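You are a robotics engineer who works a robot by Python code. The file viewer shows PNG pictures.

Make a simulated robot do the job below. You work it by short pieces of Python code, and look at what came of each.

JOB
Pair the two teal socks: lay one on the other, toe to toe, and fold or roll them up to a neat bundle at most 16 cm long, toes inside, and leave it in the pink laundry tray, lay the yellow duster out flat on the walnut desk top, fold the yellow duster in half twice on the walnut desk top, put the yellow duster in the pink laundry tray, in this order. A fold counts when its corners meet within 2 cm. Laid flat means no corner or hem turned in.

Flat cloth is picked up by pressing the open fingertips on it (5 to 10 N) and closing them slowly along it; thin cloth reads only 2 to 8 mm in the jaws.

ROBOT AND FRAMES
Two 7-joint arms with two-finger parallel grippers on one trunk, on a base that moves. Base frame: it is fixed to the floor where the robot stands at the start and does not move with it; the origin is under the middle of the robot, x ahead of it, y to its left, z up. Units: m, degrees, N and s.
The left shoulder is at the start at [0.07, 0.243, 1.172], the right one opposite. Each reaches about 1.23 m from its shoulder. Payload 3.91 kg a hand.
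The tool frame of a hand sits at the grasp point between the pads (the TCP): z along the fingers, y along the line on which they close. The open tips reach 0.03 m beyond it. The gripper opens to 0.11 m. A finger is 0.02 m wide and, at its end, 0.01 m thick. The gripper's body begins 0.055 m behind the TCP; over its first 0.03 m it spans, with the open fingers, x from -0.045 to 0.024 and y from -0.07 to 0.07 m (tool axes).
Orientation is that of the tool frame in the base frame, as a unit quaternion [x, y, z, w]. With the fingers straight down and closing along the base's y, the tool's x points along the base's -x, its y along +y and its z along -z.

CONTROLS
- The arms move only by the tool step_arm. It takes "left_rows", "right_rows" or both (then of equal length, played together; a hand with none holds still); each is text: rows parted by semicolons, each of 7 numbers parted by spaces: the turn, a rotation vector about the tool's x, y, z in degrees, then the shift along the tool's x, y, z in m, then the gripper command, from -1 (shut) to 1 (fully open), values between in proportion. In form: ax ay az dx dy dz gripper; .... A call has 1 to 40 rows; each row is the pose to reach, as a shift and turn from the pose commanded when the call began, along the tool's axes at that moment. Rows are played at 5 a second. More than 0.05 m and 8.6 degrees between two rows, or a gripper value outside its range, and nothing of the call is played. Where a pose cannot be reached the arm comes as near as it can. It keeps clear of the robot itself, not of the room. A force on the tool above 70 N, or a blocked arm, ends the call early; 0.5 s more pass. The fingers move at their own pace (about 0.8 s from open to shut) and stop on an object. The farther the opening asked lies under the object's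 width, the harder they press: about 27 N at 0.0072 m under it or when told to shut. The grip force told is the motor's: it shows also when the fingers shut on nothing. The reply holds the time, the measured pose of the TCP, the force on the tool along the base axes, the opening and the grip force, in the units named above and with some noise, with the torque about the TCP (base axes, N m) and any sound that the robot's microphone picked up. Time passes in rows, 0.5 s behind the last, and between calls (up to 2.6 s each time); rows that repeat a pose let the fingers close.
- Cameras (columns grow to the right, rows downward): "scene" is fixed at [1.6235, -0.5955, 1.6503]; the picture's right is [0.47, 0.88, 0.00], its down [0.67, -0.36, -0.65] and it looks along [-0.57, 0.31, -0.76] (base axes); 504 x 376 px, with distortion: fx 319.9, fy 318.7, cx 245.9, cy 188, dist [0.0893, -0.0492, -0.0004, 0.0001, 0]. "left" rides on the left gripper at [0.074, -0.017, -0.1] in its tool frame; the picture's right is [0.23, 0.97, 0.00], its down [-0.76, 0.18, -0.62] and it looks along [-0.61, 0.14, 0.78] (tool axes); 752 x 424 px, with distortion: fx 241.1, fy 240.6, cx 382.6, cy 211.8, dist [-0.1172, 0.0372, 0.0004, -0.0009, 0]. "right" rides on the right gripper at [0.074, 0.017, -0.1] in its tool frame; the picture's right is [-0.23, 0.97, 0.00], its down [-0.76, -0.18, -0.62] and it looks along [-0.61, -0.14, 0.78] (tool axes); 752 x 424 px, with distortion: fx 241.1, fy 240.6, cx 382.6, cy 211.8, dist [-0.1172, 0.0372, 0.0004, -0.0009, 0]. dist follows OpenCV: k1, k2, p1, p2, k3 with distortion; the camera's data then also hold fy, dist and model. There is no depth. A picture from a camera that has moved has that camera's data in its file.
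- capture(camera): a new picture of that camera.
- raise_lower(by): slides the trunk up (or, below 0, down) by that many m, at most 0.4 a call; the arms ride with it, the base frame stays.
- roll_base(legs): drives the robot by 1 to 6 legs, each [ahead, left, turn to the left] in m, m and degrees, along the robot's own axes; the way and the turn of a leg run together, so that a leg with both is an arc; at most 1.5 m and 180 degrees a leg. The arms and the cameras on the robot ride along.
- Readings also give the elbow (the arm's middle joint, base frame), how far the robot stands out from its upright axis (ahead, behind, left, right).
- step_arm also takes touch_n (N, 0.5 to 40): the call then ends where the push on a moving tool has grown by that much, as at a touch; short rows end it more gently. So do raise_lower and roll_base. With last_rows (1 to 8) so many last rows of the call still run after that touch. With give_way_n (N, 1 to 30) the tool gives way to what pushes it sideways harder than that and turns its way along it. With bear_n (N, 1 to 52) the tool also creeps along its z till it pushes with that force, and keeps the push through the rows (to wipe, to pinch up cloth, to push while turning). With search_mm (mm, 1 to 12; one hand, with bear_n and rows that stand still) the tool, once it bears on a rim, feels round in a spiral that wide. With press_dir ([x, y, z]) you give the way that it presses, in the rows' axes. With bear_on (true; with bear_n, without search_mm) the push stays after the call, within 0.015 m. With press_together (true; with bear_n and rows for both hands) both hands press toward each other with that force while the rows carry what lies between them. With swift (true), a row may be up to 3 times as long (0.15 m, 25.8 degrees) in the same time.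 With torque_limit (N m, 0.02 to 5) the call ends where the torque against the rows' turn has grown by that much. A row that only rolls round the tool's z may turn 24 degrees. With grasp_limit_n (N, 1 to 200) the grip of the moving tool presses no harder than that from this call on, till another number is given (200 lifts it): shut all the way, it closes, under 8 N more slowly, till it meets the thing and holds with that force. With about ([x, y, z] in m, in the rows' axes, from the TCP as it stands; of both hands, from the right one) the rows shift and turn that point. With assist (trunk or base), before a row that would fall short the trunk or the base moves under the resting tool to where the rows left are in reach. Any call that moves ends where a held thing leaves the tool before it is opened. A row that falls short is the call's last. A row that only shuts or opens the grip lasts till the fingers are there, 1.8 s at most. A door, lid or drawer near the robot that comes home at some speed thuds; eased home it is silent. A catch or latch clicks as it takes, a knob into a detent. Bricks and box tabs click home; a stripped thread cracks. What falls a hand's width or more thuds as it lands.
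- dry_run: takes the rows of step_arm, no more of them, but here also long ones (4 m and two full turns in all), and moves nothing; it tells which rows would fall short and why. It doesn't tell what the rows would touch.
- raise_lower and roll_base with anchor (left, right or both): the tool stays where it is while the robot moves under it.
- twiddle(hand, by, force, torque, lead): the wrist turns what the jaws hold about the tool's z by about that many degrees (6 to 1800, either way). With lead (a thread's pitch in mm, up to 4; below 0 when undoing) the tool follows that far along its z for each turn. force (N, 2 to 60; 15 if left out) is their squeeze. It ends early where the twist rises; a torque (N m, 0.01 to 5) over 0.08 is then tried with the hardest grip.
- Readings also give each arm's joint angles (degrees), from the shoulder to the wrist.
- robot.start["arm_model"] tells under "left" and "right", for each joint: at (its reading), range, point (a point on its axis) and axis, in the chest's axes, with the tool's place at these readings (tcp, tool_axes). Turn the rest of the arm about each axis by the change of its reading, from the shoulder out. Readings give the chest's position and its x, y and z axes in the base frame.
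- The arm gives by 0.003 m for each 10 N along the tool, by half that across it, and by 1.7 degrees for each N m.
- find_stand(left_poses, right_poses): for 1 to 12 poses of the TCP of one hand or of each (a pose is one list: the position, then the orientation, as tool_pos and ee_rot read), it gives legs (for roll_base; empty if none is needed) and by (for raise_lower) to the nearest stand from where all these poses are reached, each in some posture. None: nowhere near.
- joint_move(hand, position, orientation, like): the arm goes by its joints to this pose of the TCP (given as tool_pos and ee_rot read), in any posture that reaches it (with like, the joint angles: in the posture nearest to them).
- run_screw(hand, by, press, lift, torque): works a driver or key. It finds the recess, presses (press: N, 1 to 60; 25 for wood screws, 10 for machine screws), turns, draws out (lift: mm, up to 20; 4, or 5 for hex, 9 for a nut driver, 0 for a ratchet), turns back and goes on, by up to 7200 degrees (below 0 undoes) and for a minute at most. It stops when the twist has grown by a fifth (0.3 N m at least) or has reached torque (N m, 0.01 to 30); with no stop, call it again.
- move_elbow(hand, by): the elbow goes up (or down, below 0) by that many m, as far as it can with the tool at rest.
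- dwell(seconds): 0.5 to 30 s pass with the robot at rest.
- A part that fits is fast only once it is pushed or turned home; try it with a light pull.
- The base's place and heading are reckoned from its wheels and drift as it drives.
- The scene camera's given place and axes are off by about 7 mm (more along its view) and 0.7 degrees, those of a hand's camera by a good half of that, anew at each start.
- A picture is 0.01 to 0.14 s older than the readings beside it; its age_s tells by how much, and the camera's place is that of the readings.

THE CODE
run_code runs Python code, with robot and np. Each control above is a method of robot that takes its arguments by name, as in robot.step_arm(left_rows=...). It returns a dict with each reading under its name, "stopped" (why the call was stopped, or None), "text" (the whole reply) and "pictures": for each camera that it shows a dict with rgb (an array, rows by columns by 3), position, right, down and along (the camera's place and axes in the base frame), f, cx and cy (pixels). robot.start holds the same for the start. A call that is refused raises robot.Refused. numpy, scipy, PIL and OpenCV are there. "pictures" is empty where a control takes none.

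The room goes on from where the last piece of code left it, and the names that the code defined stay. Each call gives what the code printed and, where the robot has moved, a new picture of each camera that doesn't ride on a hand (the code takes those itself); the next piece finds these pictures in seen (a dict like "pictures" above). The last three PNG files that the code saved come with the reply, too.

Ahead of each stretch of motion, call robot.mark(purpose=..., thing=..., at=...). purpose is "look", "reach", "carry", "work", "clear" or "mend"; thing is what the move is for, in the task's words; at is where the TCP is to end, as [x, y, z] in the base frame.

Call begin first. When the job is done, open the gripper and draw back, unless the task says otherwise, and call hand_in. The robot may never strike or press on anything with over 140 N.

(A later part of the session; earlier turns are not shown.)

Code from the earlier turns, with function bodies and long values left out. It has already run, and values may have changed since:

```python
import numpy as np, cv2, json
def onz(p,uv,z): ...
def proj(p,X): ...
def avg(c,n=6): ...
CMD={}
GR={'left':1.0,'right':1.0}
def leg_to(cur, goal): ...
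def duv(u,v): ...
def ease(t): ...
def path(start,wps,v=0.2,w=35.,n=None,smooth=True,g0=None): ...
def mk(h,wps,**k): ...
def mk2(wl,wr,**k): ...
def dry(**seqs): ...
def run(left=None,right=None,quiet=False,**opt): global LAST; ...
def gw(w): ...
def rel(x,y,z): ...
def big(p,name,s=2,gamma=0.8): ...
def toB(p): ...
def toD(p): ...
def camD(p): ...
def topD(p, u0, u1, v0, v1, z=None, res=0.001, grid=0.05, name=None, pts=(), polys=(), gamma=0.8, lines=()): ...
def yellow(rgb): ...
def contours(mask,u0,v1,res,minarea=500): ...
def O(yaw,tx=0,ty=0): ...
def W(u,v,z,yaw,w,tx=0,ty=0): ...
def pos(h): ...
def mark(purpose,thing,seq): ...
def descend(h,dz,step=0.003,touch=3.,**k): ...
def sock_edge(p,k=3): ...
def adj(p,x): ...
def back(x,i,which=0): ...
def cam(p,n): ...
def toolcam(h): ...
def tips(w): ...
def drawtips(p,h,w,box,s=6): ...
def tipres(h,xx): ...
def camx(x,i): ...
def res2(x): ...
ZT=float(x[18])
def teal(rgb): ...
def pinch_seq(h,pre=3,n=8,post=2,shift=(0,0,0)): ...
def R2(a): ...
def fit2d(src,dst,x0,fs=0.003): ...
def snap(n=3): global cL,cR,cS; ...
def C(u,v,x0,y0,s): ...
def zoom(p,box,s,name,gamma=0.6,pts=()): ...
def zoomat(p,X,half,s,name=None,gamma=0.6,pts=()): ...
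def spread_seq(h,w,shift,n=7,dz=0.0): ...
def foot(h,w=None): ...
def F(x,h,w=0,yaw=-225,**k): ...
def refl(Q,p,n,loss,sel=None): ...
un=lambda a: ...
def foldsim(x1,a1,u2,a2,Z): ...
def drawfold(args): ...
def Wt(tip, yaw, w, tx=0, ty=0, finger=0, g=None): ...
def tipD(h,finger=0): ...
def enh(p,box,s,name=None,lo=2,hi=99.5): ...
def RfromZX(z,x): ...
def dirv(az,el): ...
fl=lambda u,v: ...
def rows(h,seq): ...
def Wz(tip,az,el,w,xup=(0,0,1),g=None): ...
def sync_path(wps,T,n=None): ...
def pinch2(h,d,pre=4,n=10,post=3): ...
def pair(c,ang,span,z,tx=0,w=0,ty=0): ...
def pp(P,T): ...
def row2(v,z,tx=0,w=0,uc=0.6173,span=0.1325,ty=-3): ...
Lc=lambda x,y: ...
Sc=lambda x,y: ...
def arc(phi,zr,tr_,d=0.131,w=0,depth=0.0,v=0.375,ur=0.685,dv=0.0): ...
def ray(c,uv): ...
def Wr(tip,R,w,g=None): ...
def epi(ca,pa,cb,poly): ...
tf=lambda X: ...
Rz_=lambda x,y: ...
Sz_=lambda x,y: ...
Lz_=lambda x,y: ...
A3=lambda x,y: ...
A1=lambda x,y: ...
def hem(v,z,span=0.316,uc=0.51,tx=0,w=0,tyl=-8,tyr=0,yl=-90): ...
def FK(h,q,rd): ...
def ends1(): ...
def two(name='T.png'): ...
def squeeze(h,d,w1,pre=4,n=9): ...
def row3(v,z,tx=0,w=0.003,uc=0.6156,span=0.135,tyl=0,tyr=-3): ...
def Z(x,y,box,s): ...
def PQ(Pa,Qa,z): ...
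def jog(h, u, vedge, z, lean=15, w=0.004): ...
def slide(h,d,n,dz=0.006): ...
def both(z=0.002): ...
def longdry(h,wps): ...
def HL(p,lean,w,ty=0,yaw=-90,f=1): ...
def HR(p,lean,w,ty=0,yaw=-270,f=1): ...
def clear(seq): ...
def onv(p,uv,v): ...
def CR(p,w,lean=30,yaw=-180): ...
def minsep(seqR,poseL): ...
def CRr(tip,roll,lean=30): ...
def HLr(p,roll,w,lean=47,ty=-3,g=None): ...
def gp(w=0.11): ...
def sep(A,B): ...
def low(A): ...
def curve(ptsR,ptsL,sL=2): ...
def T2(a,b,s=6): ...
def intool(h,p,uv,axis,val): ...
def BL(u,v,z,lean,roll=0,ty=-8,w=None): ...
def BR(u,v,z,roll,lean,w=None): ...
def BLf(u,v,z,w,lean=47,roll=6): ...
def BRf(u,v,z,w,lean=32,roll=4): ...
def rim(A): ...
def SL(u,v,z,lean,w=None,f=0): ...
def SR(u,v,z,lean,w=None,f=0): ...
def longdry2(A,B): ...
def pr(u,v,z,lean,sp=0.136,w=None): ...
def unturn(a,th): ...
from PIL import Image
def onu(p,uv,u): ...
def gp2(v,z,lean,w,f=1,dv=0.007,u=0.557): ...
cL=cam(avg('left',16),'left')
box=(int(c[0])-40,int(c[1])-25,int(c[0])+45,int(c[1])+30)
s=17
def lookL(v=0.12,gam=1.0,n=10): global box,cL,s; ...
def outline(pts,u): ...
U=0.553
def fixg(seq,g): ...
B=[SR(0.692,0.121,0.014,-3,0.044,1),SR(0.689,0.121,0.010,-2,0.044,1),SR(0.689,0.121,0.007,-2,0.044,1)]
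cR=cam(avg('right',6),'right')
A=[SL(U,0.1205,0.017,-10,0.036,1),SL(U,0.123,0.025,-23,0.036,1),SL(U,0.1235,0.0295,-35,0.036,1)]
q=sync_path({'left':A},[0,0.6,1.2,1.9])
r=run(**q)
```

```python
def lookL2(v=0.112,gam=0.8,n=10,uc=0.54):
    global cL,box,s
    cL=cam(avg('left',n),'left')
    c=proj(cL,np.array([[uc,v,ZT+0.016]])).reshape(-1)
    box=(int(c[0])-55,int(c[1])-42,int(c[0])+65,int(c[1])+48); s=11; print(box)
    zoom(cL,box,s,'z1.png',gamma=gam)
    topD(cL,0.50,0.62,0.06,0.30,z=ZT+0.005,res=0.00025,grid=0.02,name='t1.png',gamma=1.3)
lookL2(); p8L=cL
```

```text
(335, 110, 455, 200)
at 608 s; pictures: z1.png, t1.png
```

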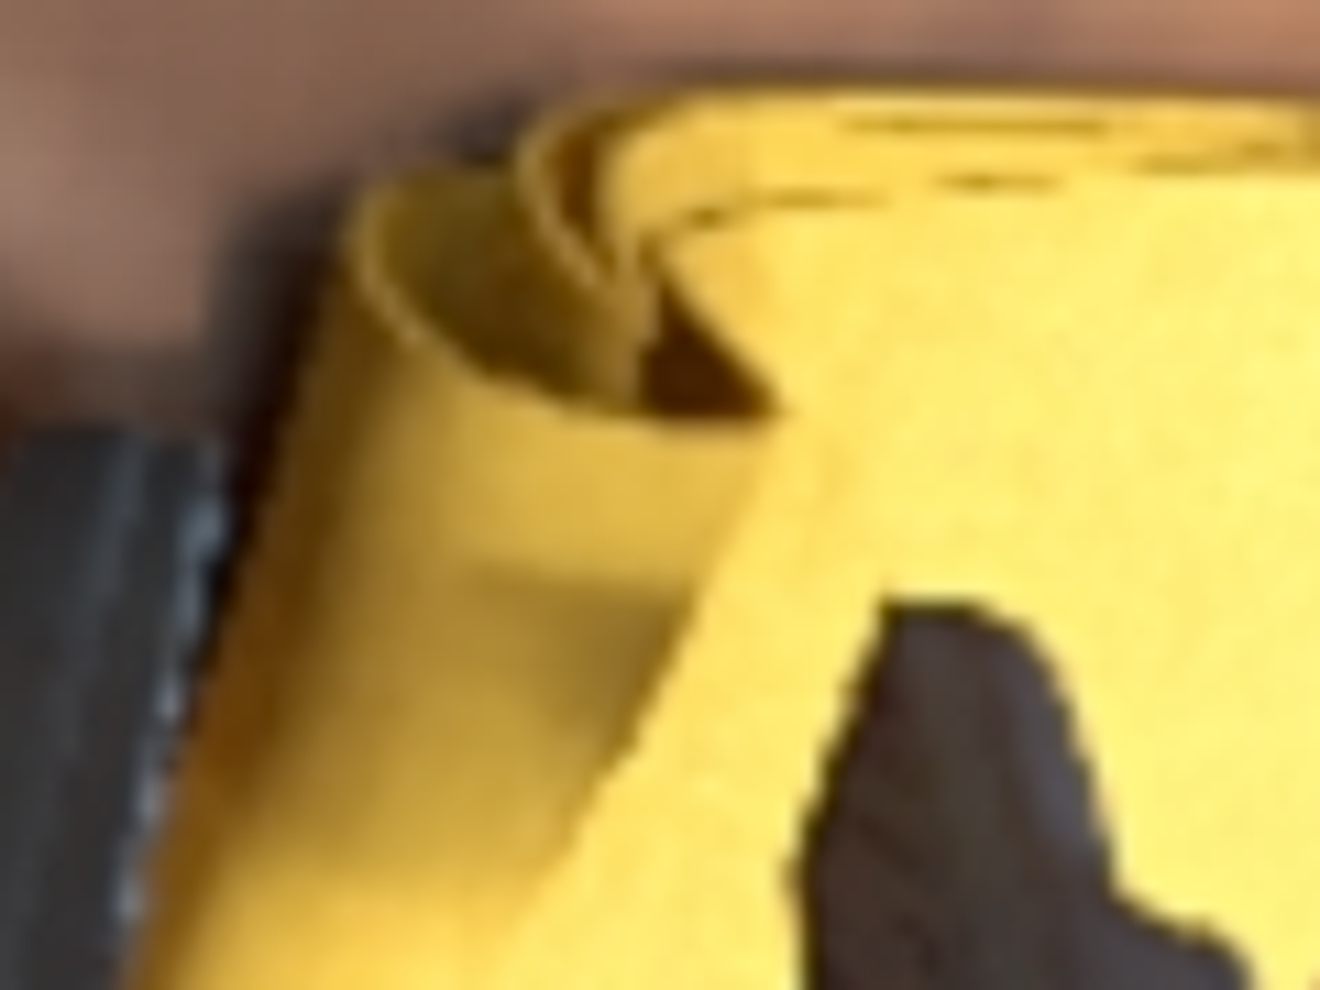

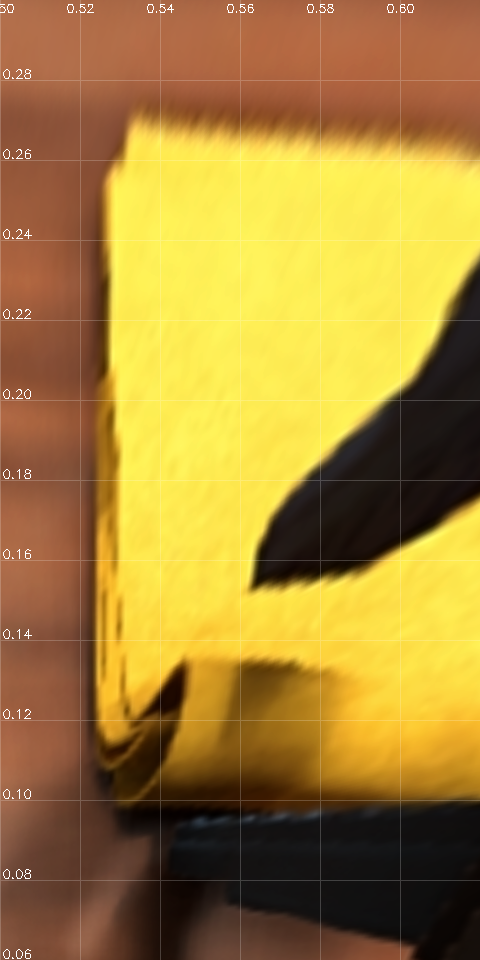

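```python
print(cL['position']-[0,0,ZT])
print('outer bottom',onz(cL,Z(450,165,box,s),ZT+0.001),'inner bottom',onz(cL,Z(620,100,box,s),ZT+0.002),'L2 edge',onz(cL,Z(900,125,box,s),ZT+0.003),'L1 edge',onz(cL,Z(990,182,box,s),ZT+0.004))
for u in (0.531,0.533): outline([(450,165),(385,180),(352,240),(400,325),(480,385),(620,420),(785,410),(720,330),(655,260),(660,230),(800,198),(990,182)],u)
for u in (0.526,): outline([(620,100),(550,120),(522,165),(560,245),(610,290),(600,190),(640,135),(720,115),(900,125)],u)
for q_ in [(785,410),(700,590),(630,750),(540,900)]:
    print('crest',np.round(onz(cL,Z(q_[0],q_[1],box,s),ZT+0.025),4))
print('far tip corner',np.round(onz(cL,Z(885,600,box,s),ZT+0.0265),4),'near tip corner',np.round(onz(cL,Z(218,440,box,s),ZT+0.006),4))
for q_ in [(345,250),(265,470),(215,640),(150,880)]:
    print('nearwall',np.round(onz(cL,Z(q_[0],q_[1],box,s),ZT+0.009),4))
```

```text
[0.46827674 0.02080971 0.10311994]
outer bottom [[0.53038456 0.1069128  0.78228474]] inner bottom [[0.52601523 0.11601978 0.78328474]] L2 edge [[0.52696776 0.13681816 0.78428474]] L1 edge [[0.53024277 0.14546202 0.78528474]]
[[0.1078, -0.0], [0.1028, 0.0013], [0.0975, 0.0067], [0.0958, 0.0142], [0.0972, 0.0194], [0.1032, 0.0231], [0.1137, 0.0234], [0.1146, 0.0164], [0.115, 0.0098], [0.1174, 0.007], [0.1299, 0.0041], [0.147, 0.0028]]
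arc 0.0907
[[0.1105, -0.0033], [0.1054, -0.0019], [0.0999, 0.0037], [0.0982, 0.0114], [0.0996, 0.0168], [0.1058, 0.0205], [0.1166, 0.0209], [0.1176, 0.0136], [0.118, 0.0068], [0.1205, 0.0039], [0.1334, 0.001], [0.151, -0.0004]]
arc 0.0936
[[0.116, 0.002], [0.1099, 0.004], [0.1052, 0.0083], [0.1027, 0.0156], [0.103, 0.0195], [0.1085, 0.0108], [0.1148, 0.0056], [0.1219, 0.0036], [0.1349, 0.0047]]
arc 0.0633
crest [[0.5298 0.1118 0.8063]]
crest [[0.5409 0.1113 0.8063]]
crest [[0.5519 0.1112 0.8063]]
crest [[0.5627 0.1091 0.8063]]
far tip corner [[0.5421 0.1241 0.8078]] near tip corner [[0.5432 0.0932 0.7873]]
nearwall [[0.5301 0.0954 0.7903]]
nearwall [[0.5431 0.0944 0.7903]]
nearwall [[0.5543 0.0943 0.7903]]
nearwall [[0.5724 0.0944 0.7903]]
at 608 s; pictures: none, as the robot has not moved
```

```python
def tips(S,u,keys,ns,w0):
    # keys: [(near v,z, far v,z)...]; ns rows between keys; opening changed only in steps >=3.3 mm
    K=np.array(keys,float); out=[]; wc=w0
    for i,n in enumerate(ns):
        for j in range(1,n+1):
            k=K[i]+(K[i+1]-K[i])*j/n; dv,dz=k[2]-k[0],k[3]-k[1]; w=np.hypot(dv,dz); lean=-np.degrees(np.arctan2(dz,dv))
            if abs(w-wc)>=0.0033: wc=w
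            a=S(u,(k[0]+k[2])/2,(k[1]+k[3])/2,lean,wc,0); out.append(a)
    return out,wc
keys=[(0.094,0.0088,0.1235,0.0295),(0.099,0.0092,0.115,0.0225)]
A,wc=tips(SL,U,keys,[4],0.036)
A2,wc=tips(SL,U,[keys[-1],(0.102,0.0095,0.1148,0.0155),(0.1035,0.0095,0.1148,0.0115)],[4,3],wc)
A=A+[A[-1]]+A2
print([round((a[2]+1)*0.055,4) for a in A],low(A))
mark('reach','yellow duster',A)
r=run(left=A)
for h in('left',): print(h,tipD(h,1)-[0,0,ZT],tipD(h,-1)-[0,0,ZT])
```

```text
[np.float64(0.0322), np.float64(0.0284), np.float64(0.0246), np.float64(0.0208), np.float64(0.0208), np.float64(0.0208), np.float64(0.0173), np.float64(0.0173), np.float64(0.0173), np.float64(0.0132), np.float64(0.0132), np.float64(0.0132)] [0.001 0.001 0.    0.    0.    0.    0.001 0.002 0.002 0.004 0.005 0.006]
t 610.4 stopped: None | base [0.4954, -0.8486, 71.3]
  left [0.8586, -0.4212, 0.8219] F [0.3, -0.7, 1.4] w 0.0134 g 2.1 q [78.8, 10.1, -104.9, 115.2, 59.5, -75.6, 21.2] elb [0.4041, -0.1871, 1.1119]
   ["left joints allow a turn about the tool's z of: [220.0, -200.0]", 'stops so far: 1']
left [0.55210587 0.1159985  0.01252854] [0.55244476 0.10280612 0.01020342]
at 610 s; pictures: scene
```

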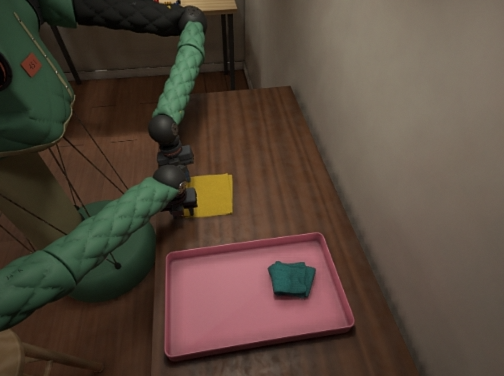

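```python
lookL2(gam=0.7); p9L=cL
```

```text
(336, 119, 456, 209)
at 610 s; pictures: z1.png, t1.png
```

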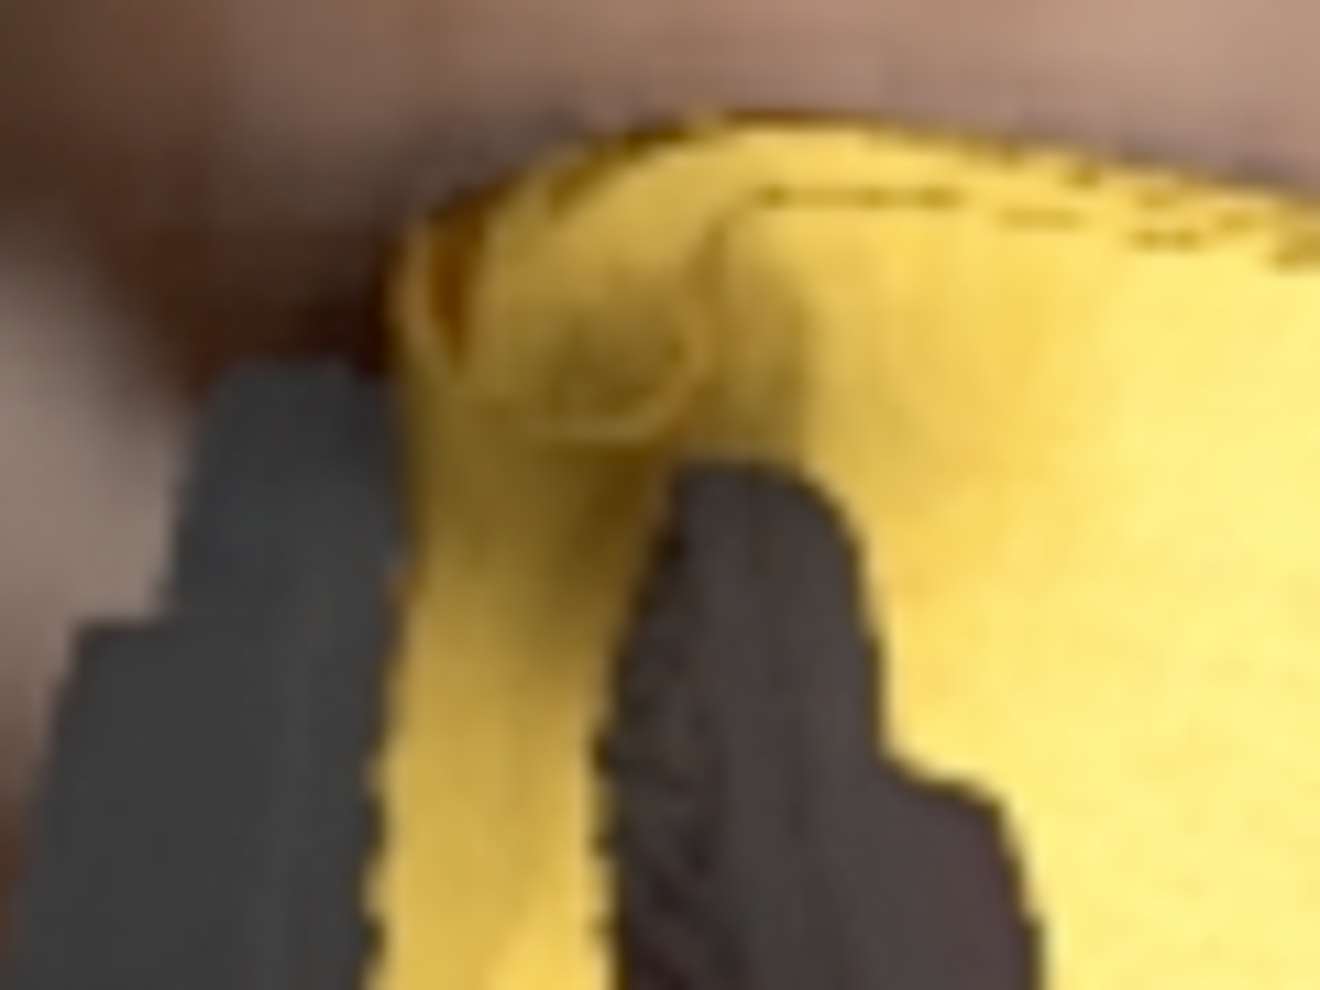

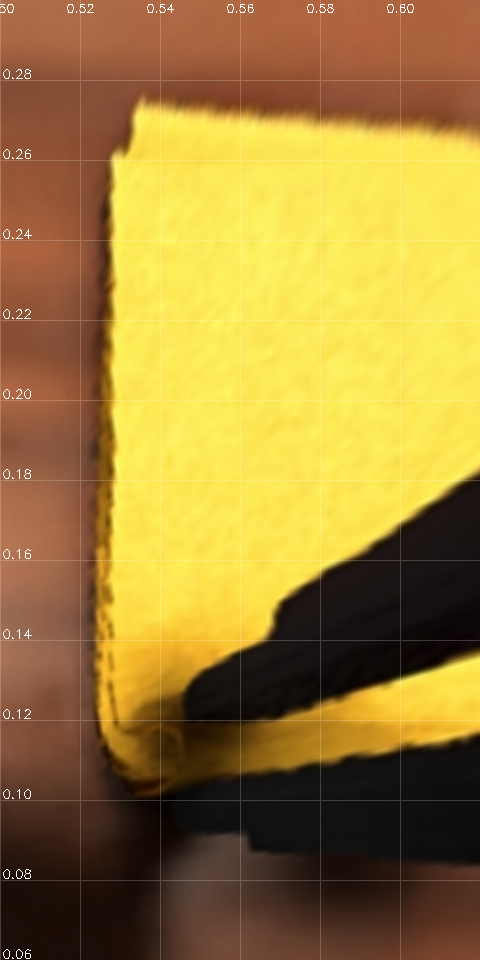

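```python
print(cL['position']-[0,0,ZT])
print('L2 edge',onz(cL,Z(1080,178,box,s),ZT+0.003),'L1 edge',onz(cL,Z(1165,238,box,s),ZT+0.004))
for u in (0.529,0.531): outline([(460,205),(405,250),(405,310),(440,370),(500,425),(600,437),(680,405),(705,340),(690,280),(720,218),(780,195),(930,198),(1165,238)],u)
for u in (0.524,0.526): outline([(700,120),(620,140),(540,180),(495,220),(550,212),(620,165),(720,130),(880,132),(1080,178)],u)
cL2=cam(avg('left',20),'left')
bb=(365,122,425,172); im=np.clip(cL2['rgb'][bb[1]:bb[3],bb[0]:bb[2]].astype(float),0,255)
g=im[...,1]; from scipy.ndimage import gaussian_filter
gg=g-0.8*gaussian_filter(g,4); gg=np.clip((gg-np.percentile(gg,1))/(np.percentile(gg,99)-np.percentile(gg,1)),0,1)*255
Image.fromarray(gg.astype(np.uint8)).resize((1200,1000),Image.BICUBIC).save('z2.png')
cR=cam(avg('right',6),'right'); zoom(cR,(250,0,520,240),4,'z3.png',gamma=0.9)
```

```text
[0.46339123 0.07028425 0.12580234]
L2 edge [[0.5258298  0.13701917 0.78428474]] L1 edge [[0.52798728 0.14293874 0.78528474]]
[[0.1016, 0.0106], [0.0982, 0.0156], [0.0975, 0.0209], [0.0986, 0.0255], [0.1009, 0.0292], [0.1056, 0.0292], [0.1102, 0.0258], [0.1126, 0.0199], [0.1129, 0.0145], [0.1159, 0.008], [0.12, 0.0045], [0.1294, 0.0021], [0.1441, 0.0021]]
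arc 0.0796
[[0.1025, 0.0071], [0.099, 0.0122], [0.0984, 0.0177], [0.0995, 0.0224], [0.1019, 0.0263], [0.1067, 0.0263], [0.1114, 0.0227], [0.1139, 0.0166], [0.1142, 0.0111], [0.1173, 0.0044], [0.1215, 0.0008], [0.1312, -0.0016], [0.1463, -0.0017]]
arc 0.082
[[0.1134, 0.0074], [0.1085, 0.0108], [0.1036, 0.016], [0.1007, 0.0202], [0.1036, 0.0188], [0.108, 0.0133], [0.1143, 0.0081], [0.1238, 0.0054], [0.1351, 0.0066]]
arc 0.0578
[[0.1148, 0.0035], [0.1097, 0.0071], [0.1047, 0.0123], [0.1017, 0.0168], [0.1047, 0.0153], [0.1093, 0.0096], [0.1157, 0.0042], [0.1255, 0.0014], [0.1372, 0.0027]]
arc 0.0597
at 610 s; pictures: z2.png, z3.png
```

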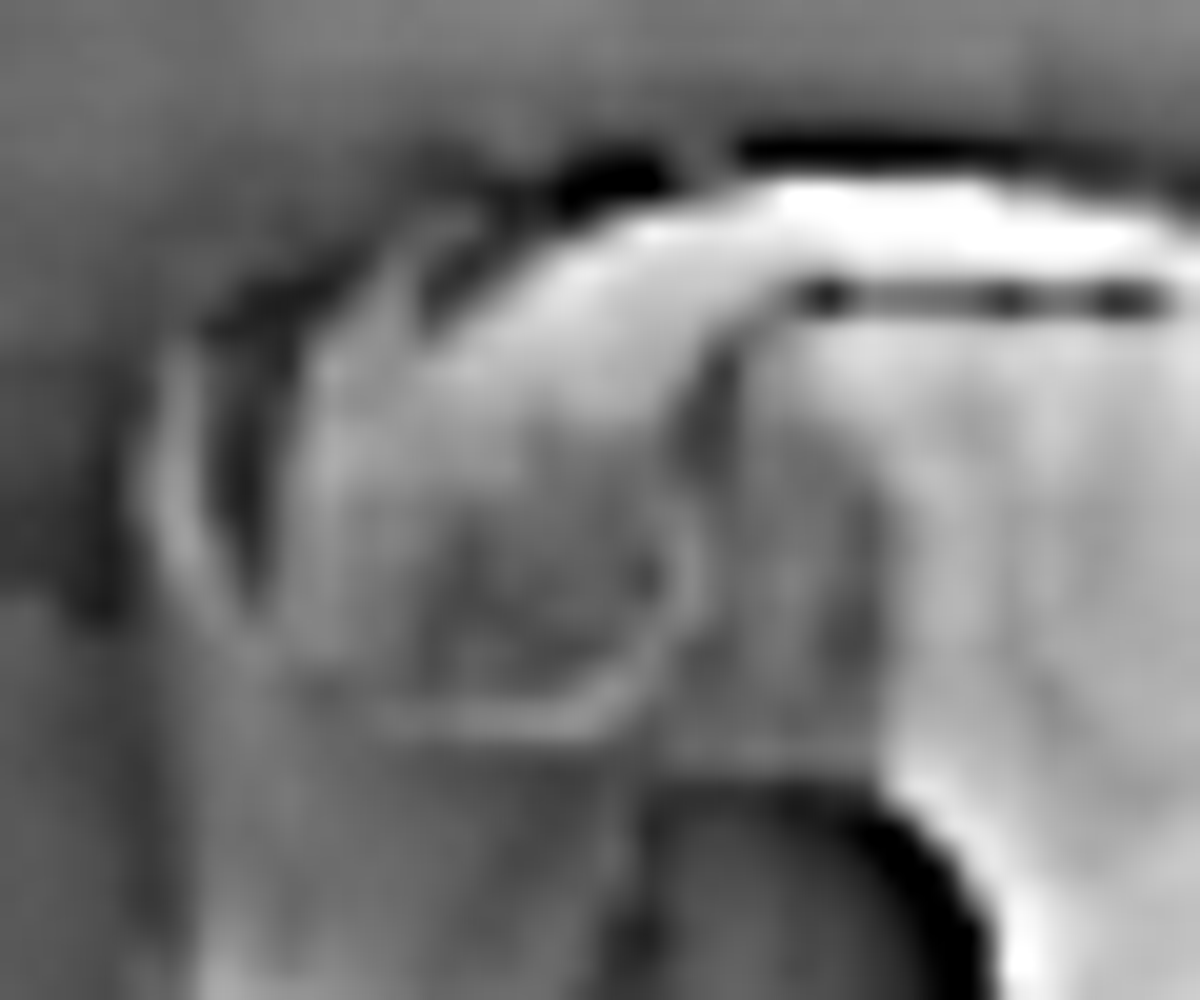

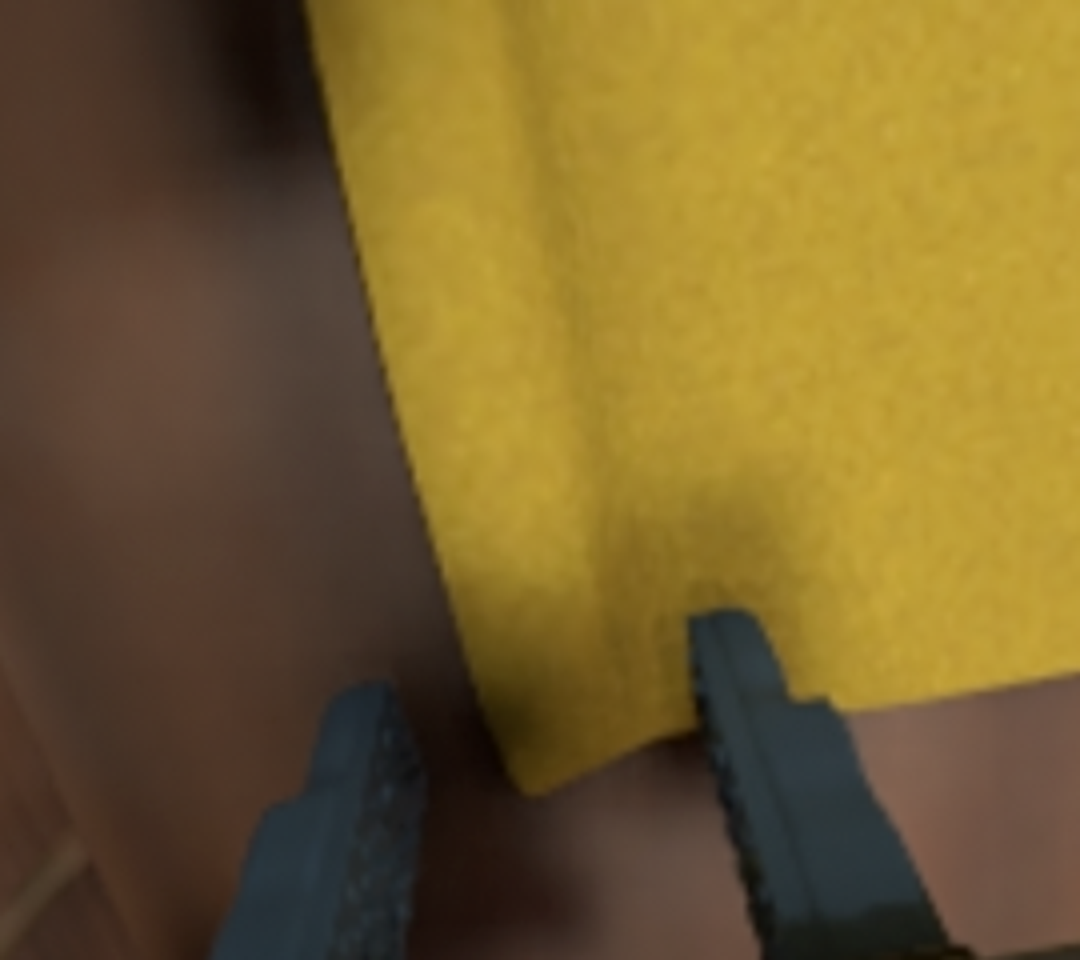

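```python
wl=(GR['left']+1)*0.055
n=9
A=[SL(U,0.1092+0.0005*(i+1)/n,0.0105-0.0042*min(1,(i+1)/7),-10+8*(i+1)/n,wl,0) for i in range(n)]
ws=np.linspace(0.044,0.0116,n+1)[1:]
B=[SR(0.689,0.121-0.002*(i+1)/n,0.0068,-2,w_,1) for i,w_ in enumerate(ws)]
print(low(A),low(B),sep(A,B).min())
mark('reach','yellow duster',A)
r=run(left=A,right=B)
for h in('left','right'): print(h,tipD(h,1)-[0,0,ZT],tipD(h,-1)-[0,0,ZT])
```

```text
[0.006 0.005 0.005 0.005 0.004 0.004 0.004 0.004 0.004] [0.003 0.003 0.003 0.003 0.003 0.004 0.004 0.004 0.004] 0.04
t 611.3 stopped: stopped in row 3 (left hand): the held thing left the tool; the commanded pose is now the measured one | base [0.4954, -0.8486, 71.3]
  left [0.8584, -0.4209, 0.8219] F [-0.1, -0.5, 0.6] w 0.0128 g 0.4 q [78.6, 10.3, -104.7, 115.1, 60.2, -75.3, 20.7] elb [0.3995, -0.1842, 1.1116]
  right [0.9973, -0.4736, 0.8172] F [-0.1, 1.0, -0.3] w 0.0332 g 0.0 q [57.1, 77.8, -83.3, 130.7, -107.1, 64.6, -36.0] elb [1.286, -0.9055, 1.1466]
   ["left joints allow a turn about the tool's z of: [210.0, -200.0]", "right joints allow a turn about the tool's z of: [210.0, -130.0]", 'stops so far: 1', 'stopped in row 3 (left hand): the held thing left the tool; the commanded pose is now the measured one']
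left [0.55190087 0.1156368  0.012372  ] [0.55219266 0.10301336 0.01027355]
right [0.69019044 0.11773584 0.00711062] [0.69004979 0.08455227 0.00607572]
at 611 s; pictures: scene
```

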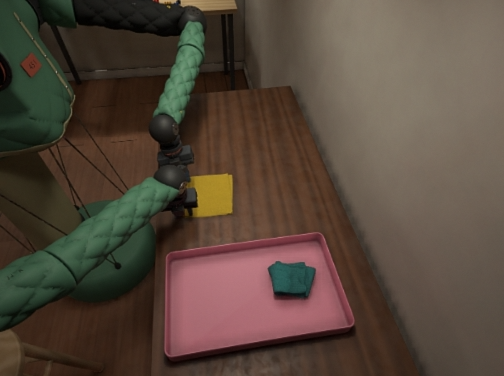

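```python
lookL2(gam=0.7,n=14); p10L=cL
cR=cam(avg('right',6),'right'); zoom(cR,(250,0,520,240),4,'z3.png',gamma=0.9)
```

```text
(336, 119, 456, 209)
at 611 s; pictures: z1.png, t1.png, z3.png
```

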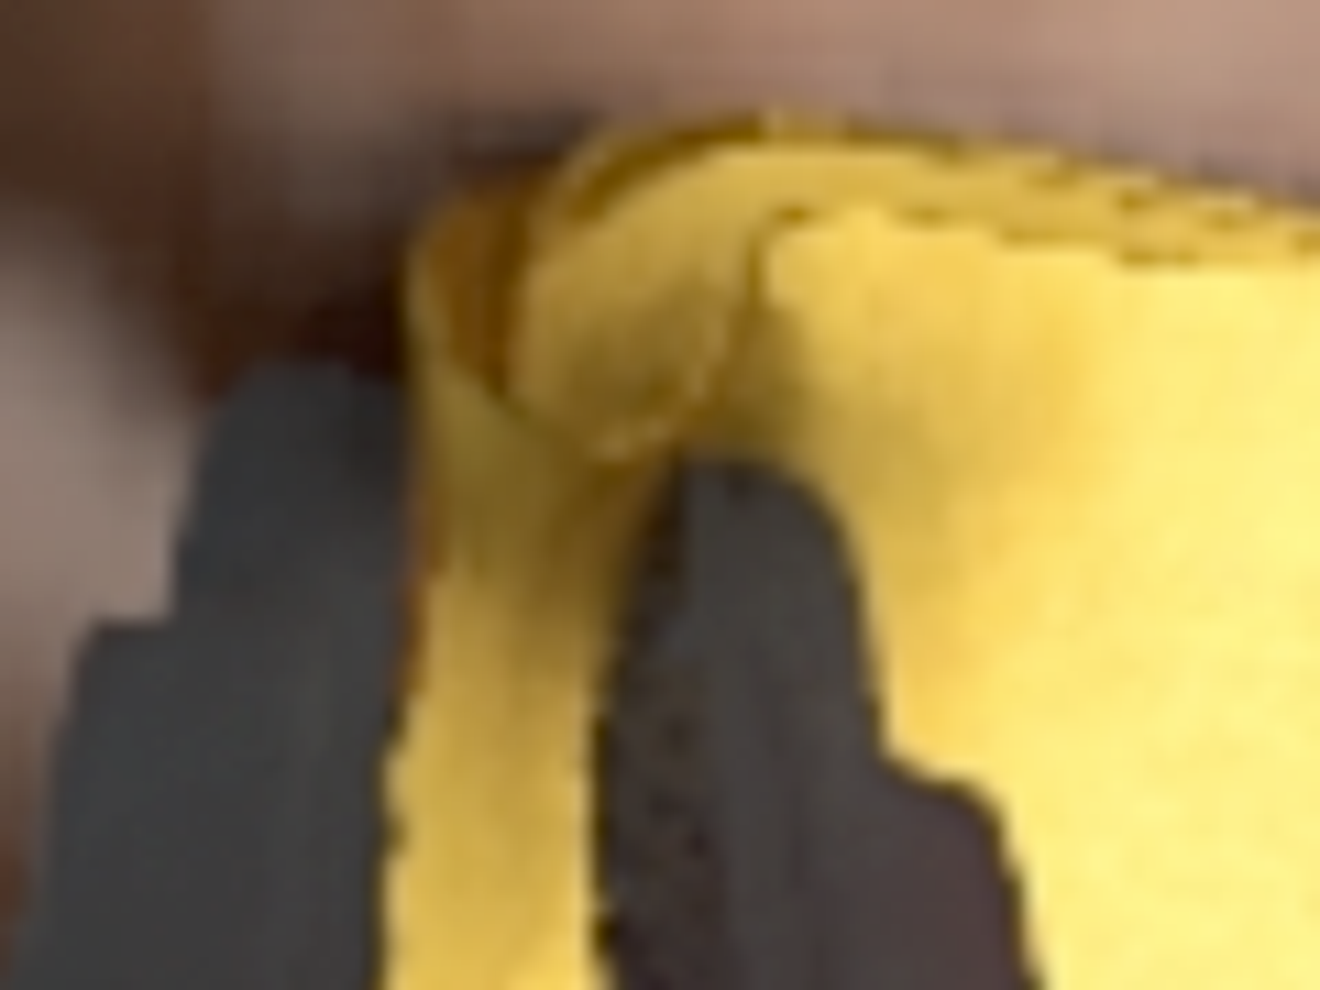

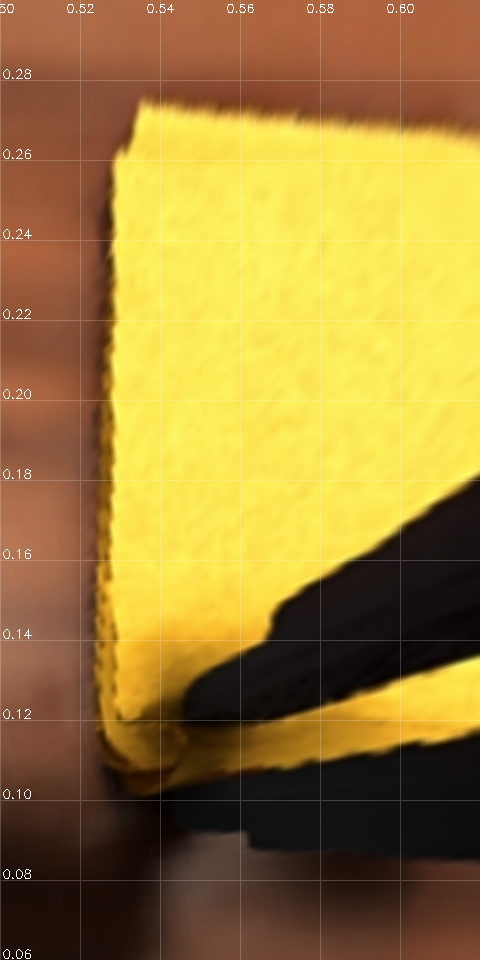

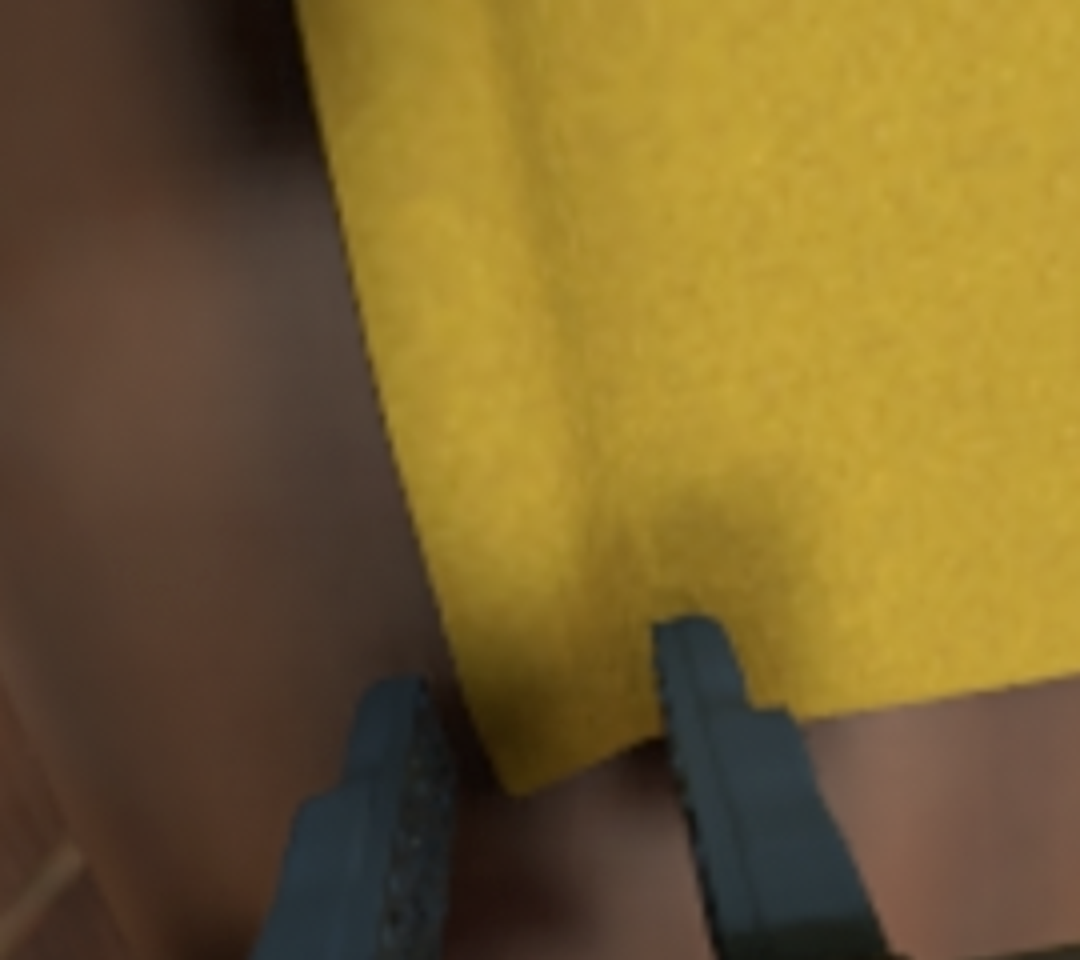

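```python
GR['right']=gw(0.0332); GR['left']=gw(0.0128)
n=8
A=[SL(U,0.1098+0.001*(i+1)/n,0.0108-0.0050*(i+1)/n,-10+8*(i+1)/n,0.0093,0) for i in range(n)]
ws=[0.0297,0.0262,0.0227,0.0192,0.0157,0.0122,0.0087,0.0087]
B=[SR(0.689,0.119-0.001*(i+1)/n,0.0066,-2,w_,1) for i,w_ in enumerate(ws)]
print(low(A),low(B),sep(A,B).min())
mark('reach','yellow duster',A)
r=run(left=A,right=B)
for h in('left','right'): print(h,tipD(h,1)-[0,0,ZT],tipD(h,-1)-[0,0,ZT])
```

```text
[0.006 0.006 0.006 0.005 0.005 0.005 0.004 0.004] [0.003 0.003 0.003 0.003 0.004 0.004 0.004 0.004] 0.04
t 613.3 stopped: None | base [0.4954, -0.8486, 71.3]
  left [0.8615, -0.4171, 0.8172] F [-0.4, 0.0, 3.4] w 0.0097 g 1.1 q [77.5, 11.0, -102.9, 112.0, 68.0, -73.7, 14.7] elb [0.3967, -0.1872, 1.101]
  right [1.001, -0.462, 0.8164] F [0.5, -0.3, 0.7] w 0.0118 g 11.3 q [57.4, 76.8, -82.9, 129.6, -107.1, 65.0, -36.1] elb [1.2822, -0.8973, 1.1443]
   ["left joints allow a turn about the tool's z of: [190.0, -190.0]", "right joints allow a turn about the tool's z of: [210.0, -130.0]", 'stops so far: 1']
left [0.55365098 0.11499741 0.00641126] [0.55370014 0.10530497 0.0060315 ]
right [0.69003319 0.11955068 0.00601549] [0.68994771 0.10776146 0.0055185 ]
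at 613 s; pictures: scene
```

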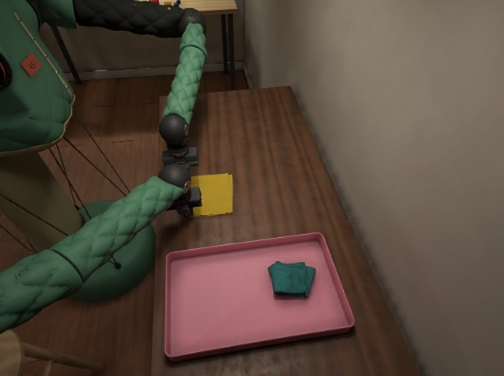

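```python
lookL2(gam=0.7,n=14); p11L=cL
cR=cam(avg('right',6),'right'); zoom(cR,(250,0,520,240),4,'z3.png',gamma=0.9)
```

```text
(334, 121, 454, 211)
at 613 s; pictures: z1.png, t1.png, z3.png
```

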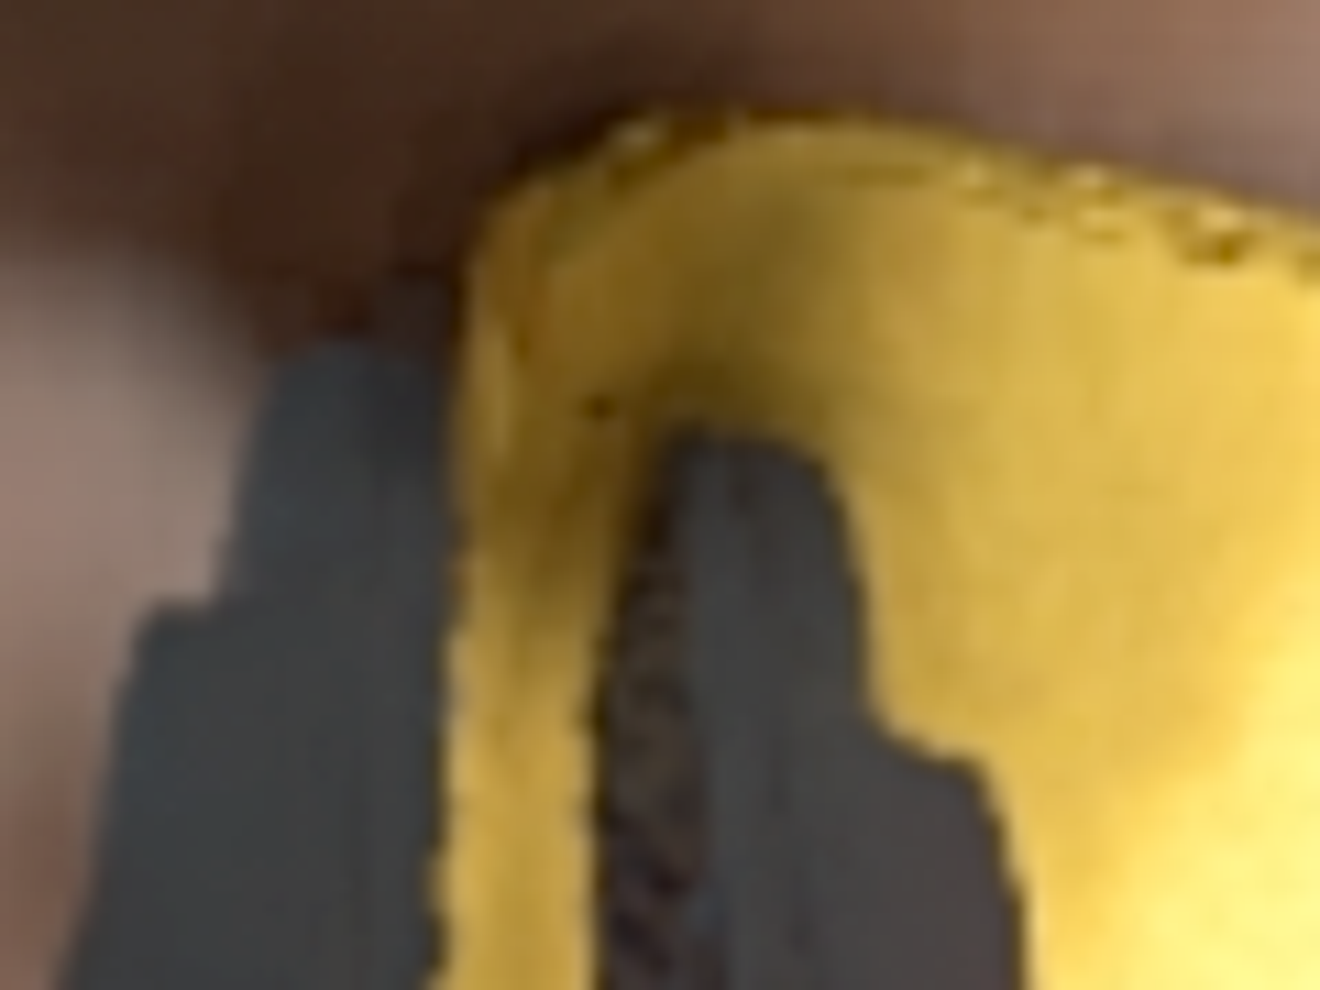

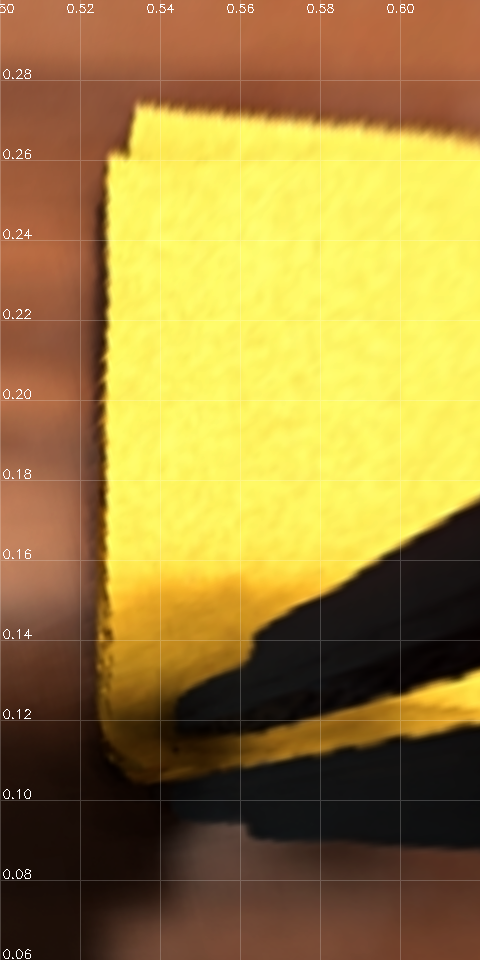

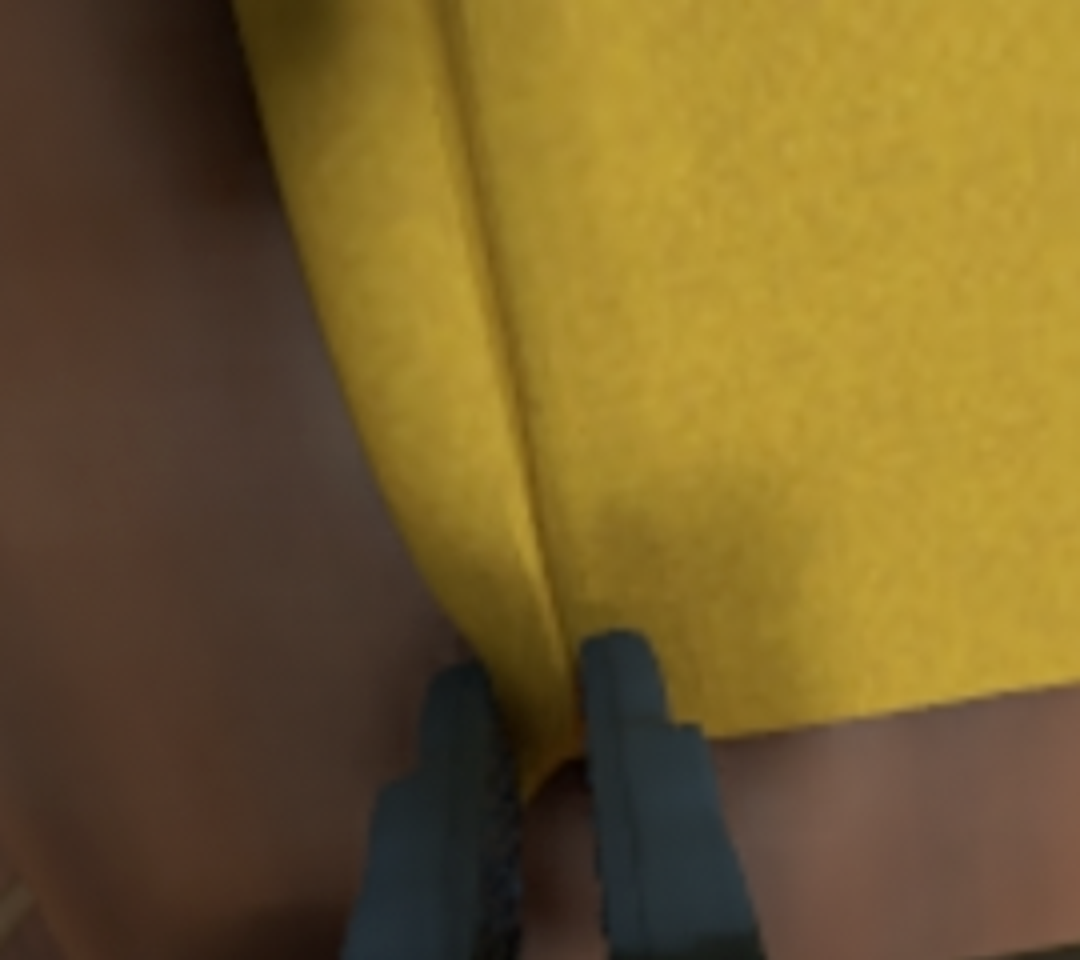

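```python
A=[SL(U,0.1115,0.0065,-2),SL(U,0.112,0.007,-2)]; A+= [A[-1]]*3
B=[SR(0.689,0.1145,0.0066,-2),SR(0.689,0.1155,0.007,-2)]; B+=[B[-1]]*3
mark('reach','yellow duster',A)
r=run(left=A,right=B)
for h in('left','right'): print(h,tipD(h,1)-[0,0,ZT],tipD(h,-1)-[0,0,ZT])
lookL2(gam=0.7,n=10); p12L=cL
cR=cam(avg('right',6),'right'); zoom(cR,(250,0,520,240),4,'z3.png',gamma=0.9)
```

```text
t 614.6 stopped: None | base [0.4954, -0.8486, 71.3]
  left [0.8613, -0.4161, 0.8172] F [1.9, -1.1, 1.8] w 0.0066 g 17.9 q [77.5, 11.0, -102.8, 111.9, 68.2, -73.6, 14.4] elb [0.3967, -0.1872, 1.101]
  right [1.0012, -0.4616, 0.8188] F [-0.3, 0.2, 6.9] w 0.0051 g 27.2 q [57.6, 76.8, -82.7, 129.5, -106.8, 65.1, -36.3] elb [1.284, -0.8964, 1.1426]
   ["left joints allow a turn about the tool's z of: [190.0, -190.0]", "right joints allow a turn about the tool's z of: [210.0, -130.0]", 'stops so far: 1']
left [0.55315894 0.1142645  0.00634352] [0.55317856 0.10766912 0.00609725]
right [0.68999261 0.11668984 0.00829543] [0.68996456 0.11159485 0.00807131]
(331, 121, 451, 211)
at 615 s; pictures: scene, z1.png, t1.png, z3.png
```

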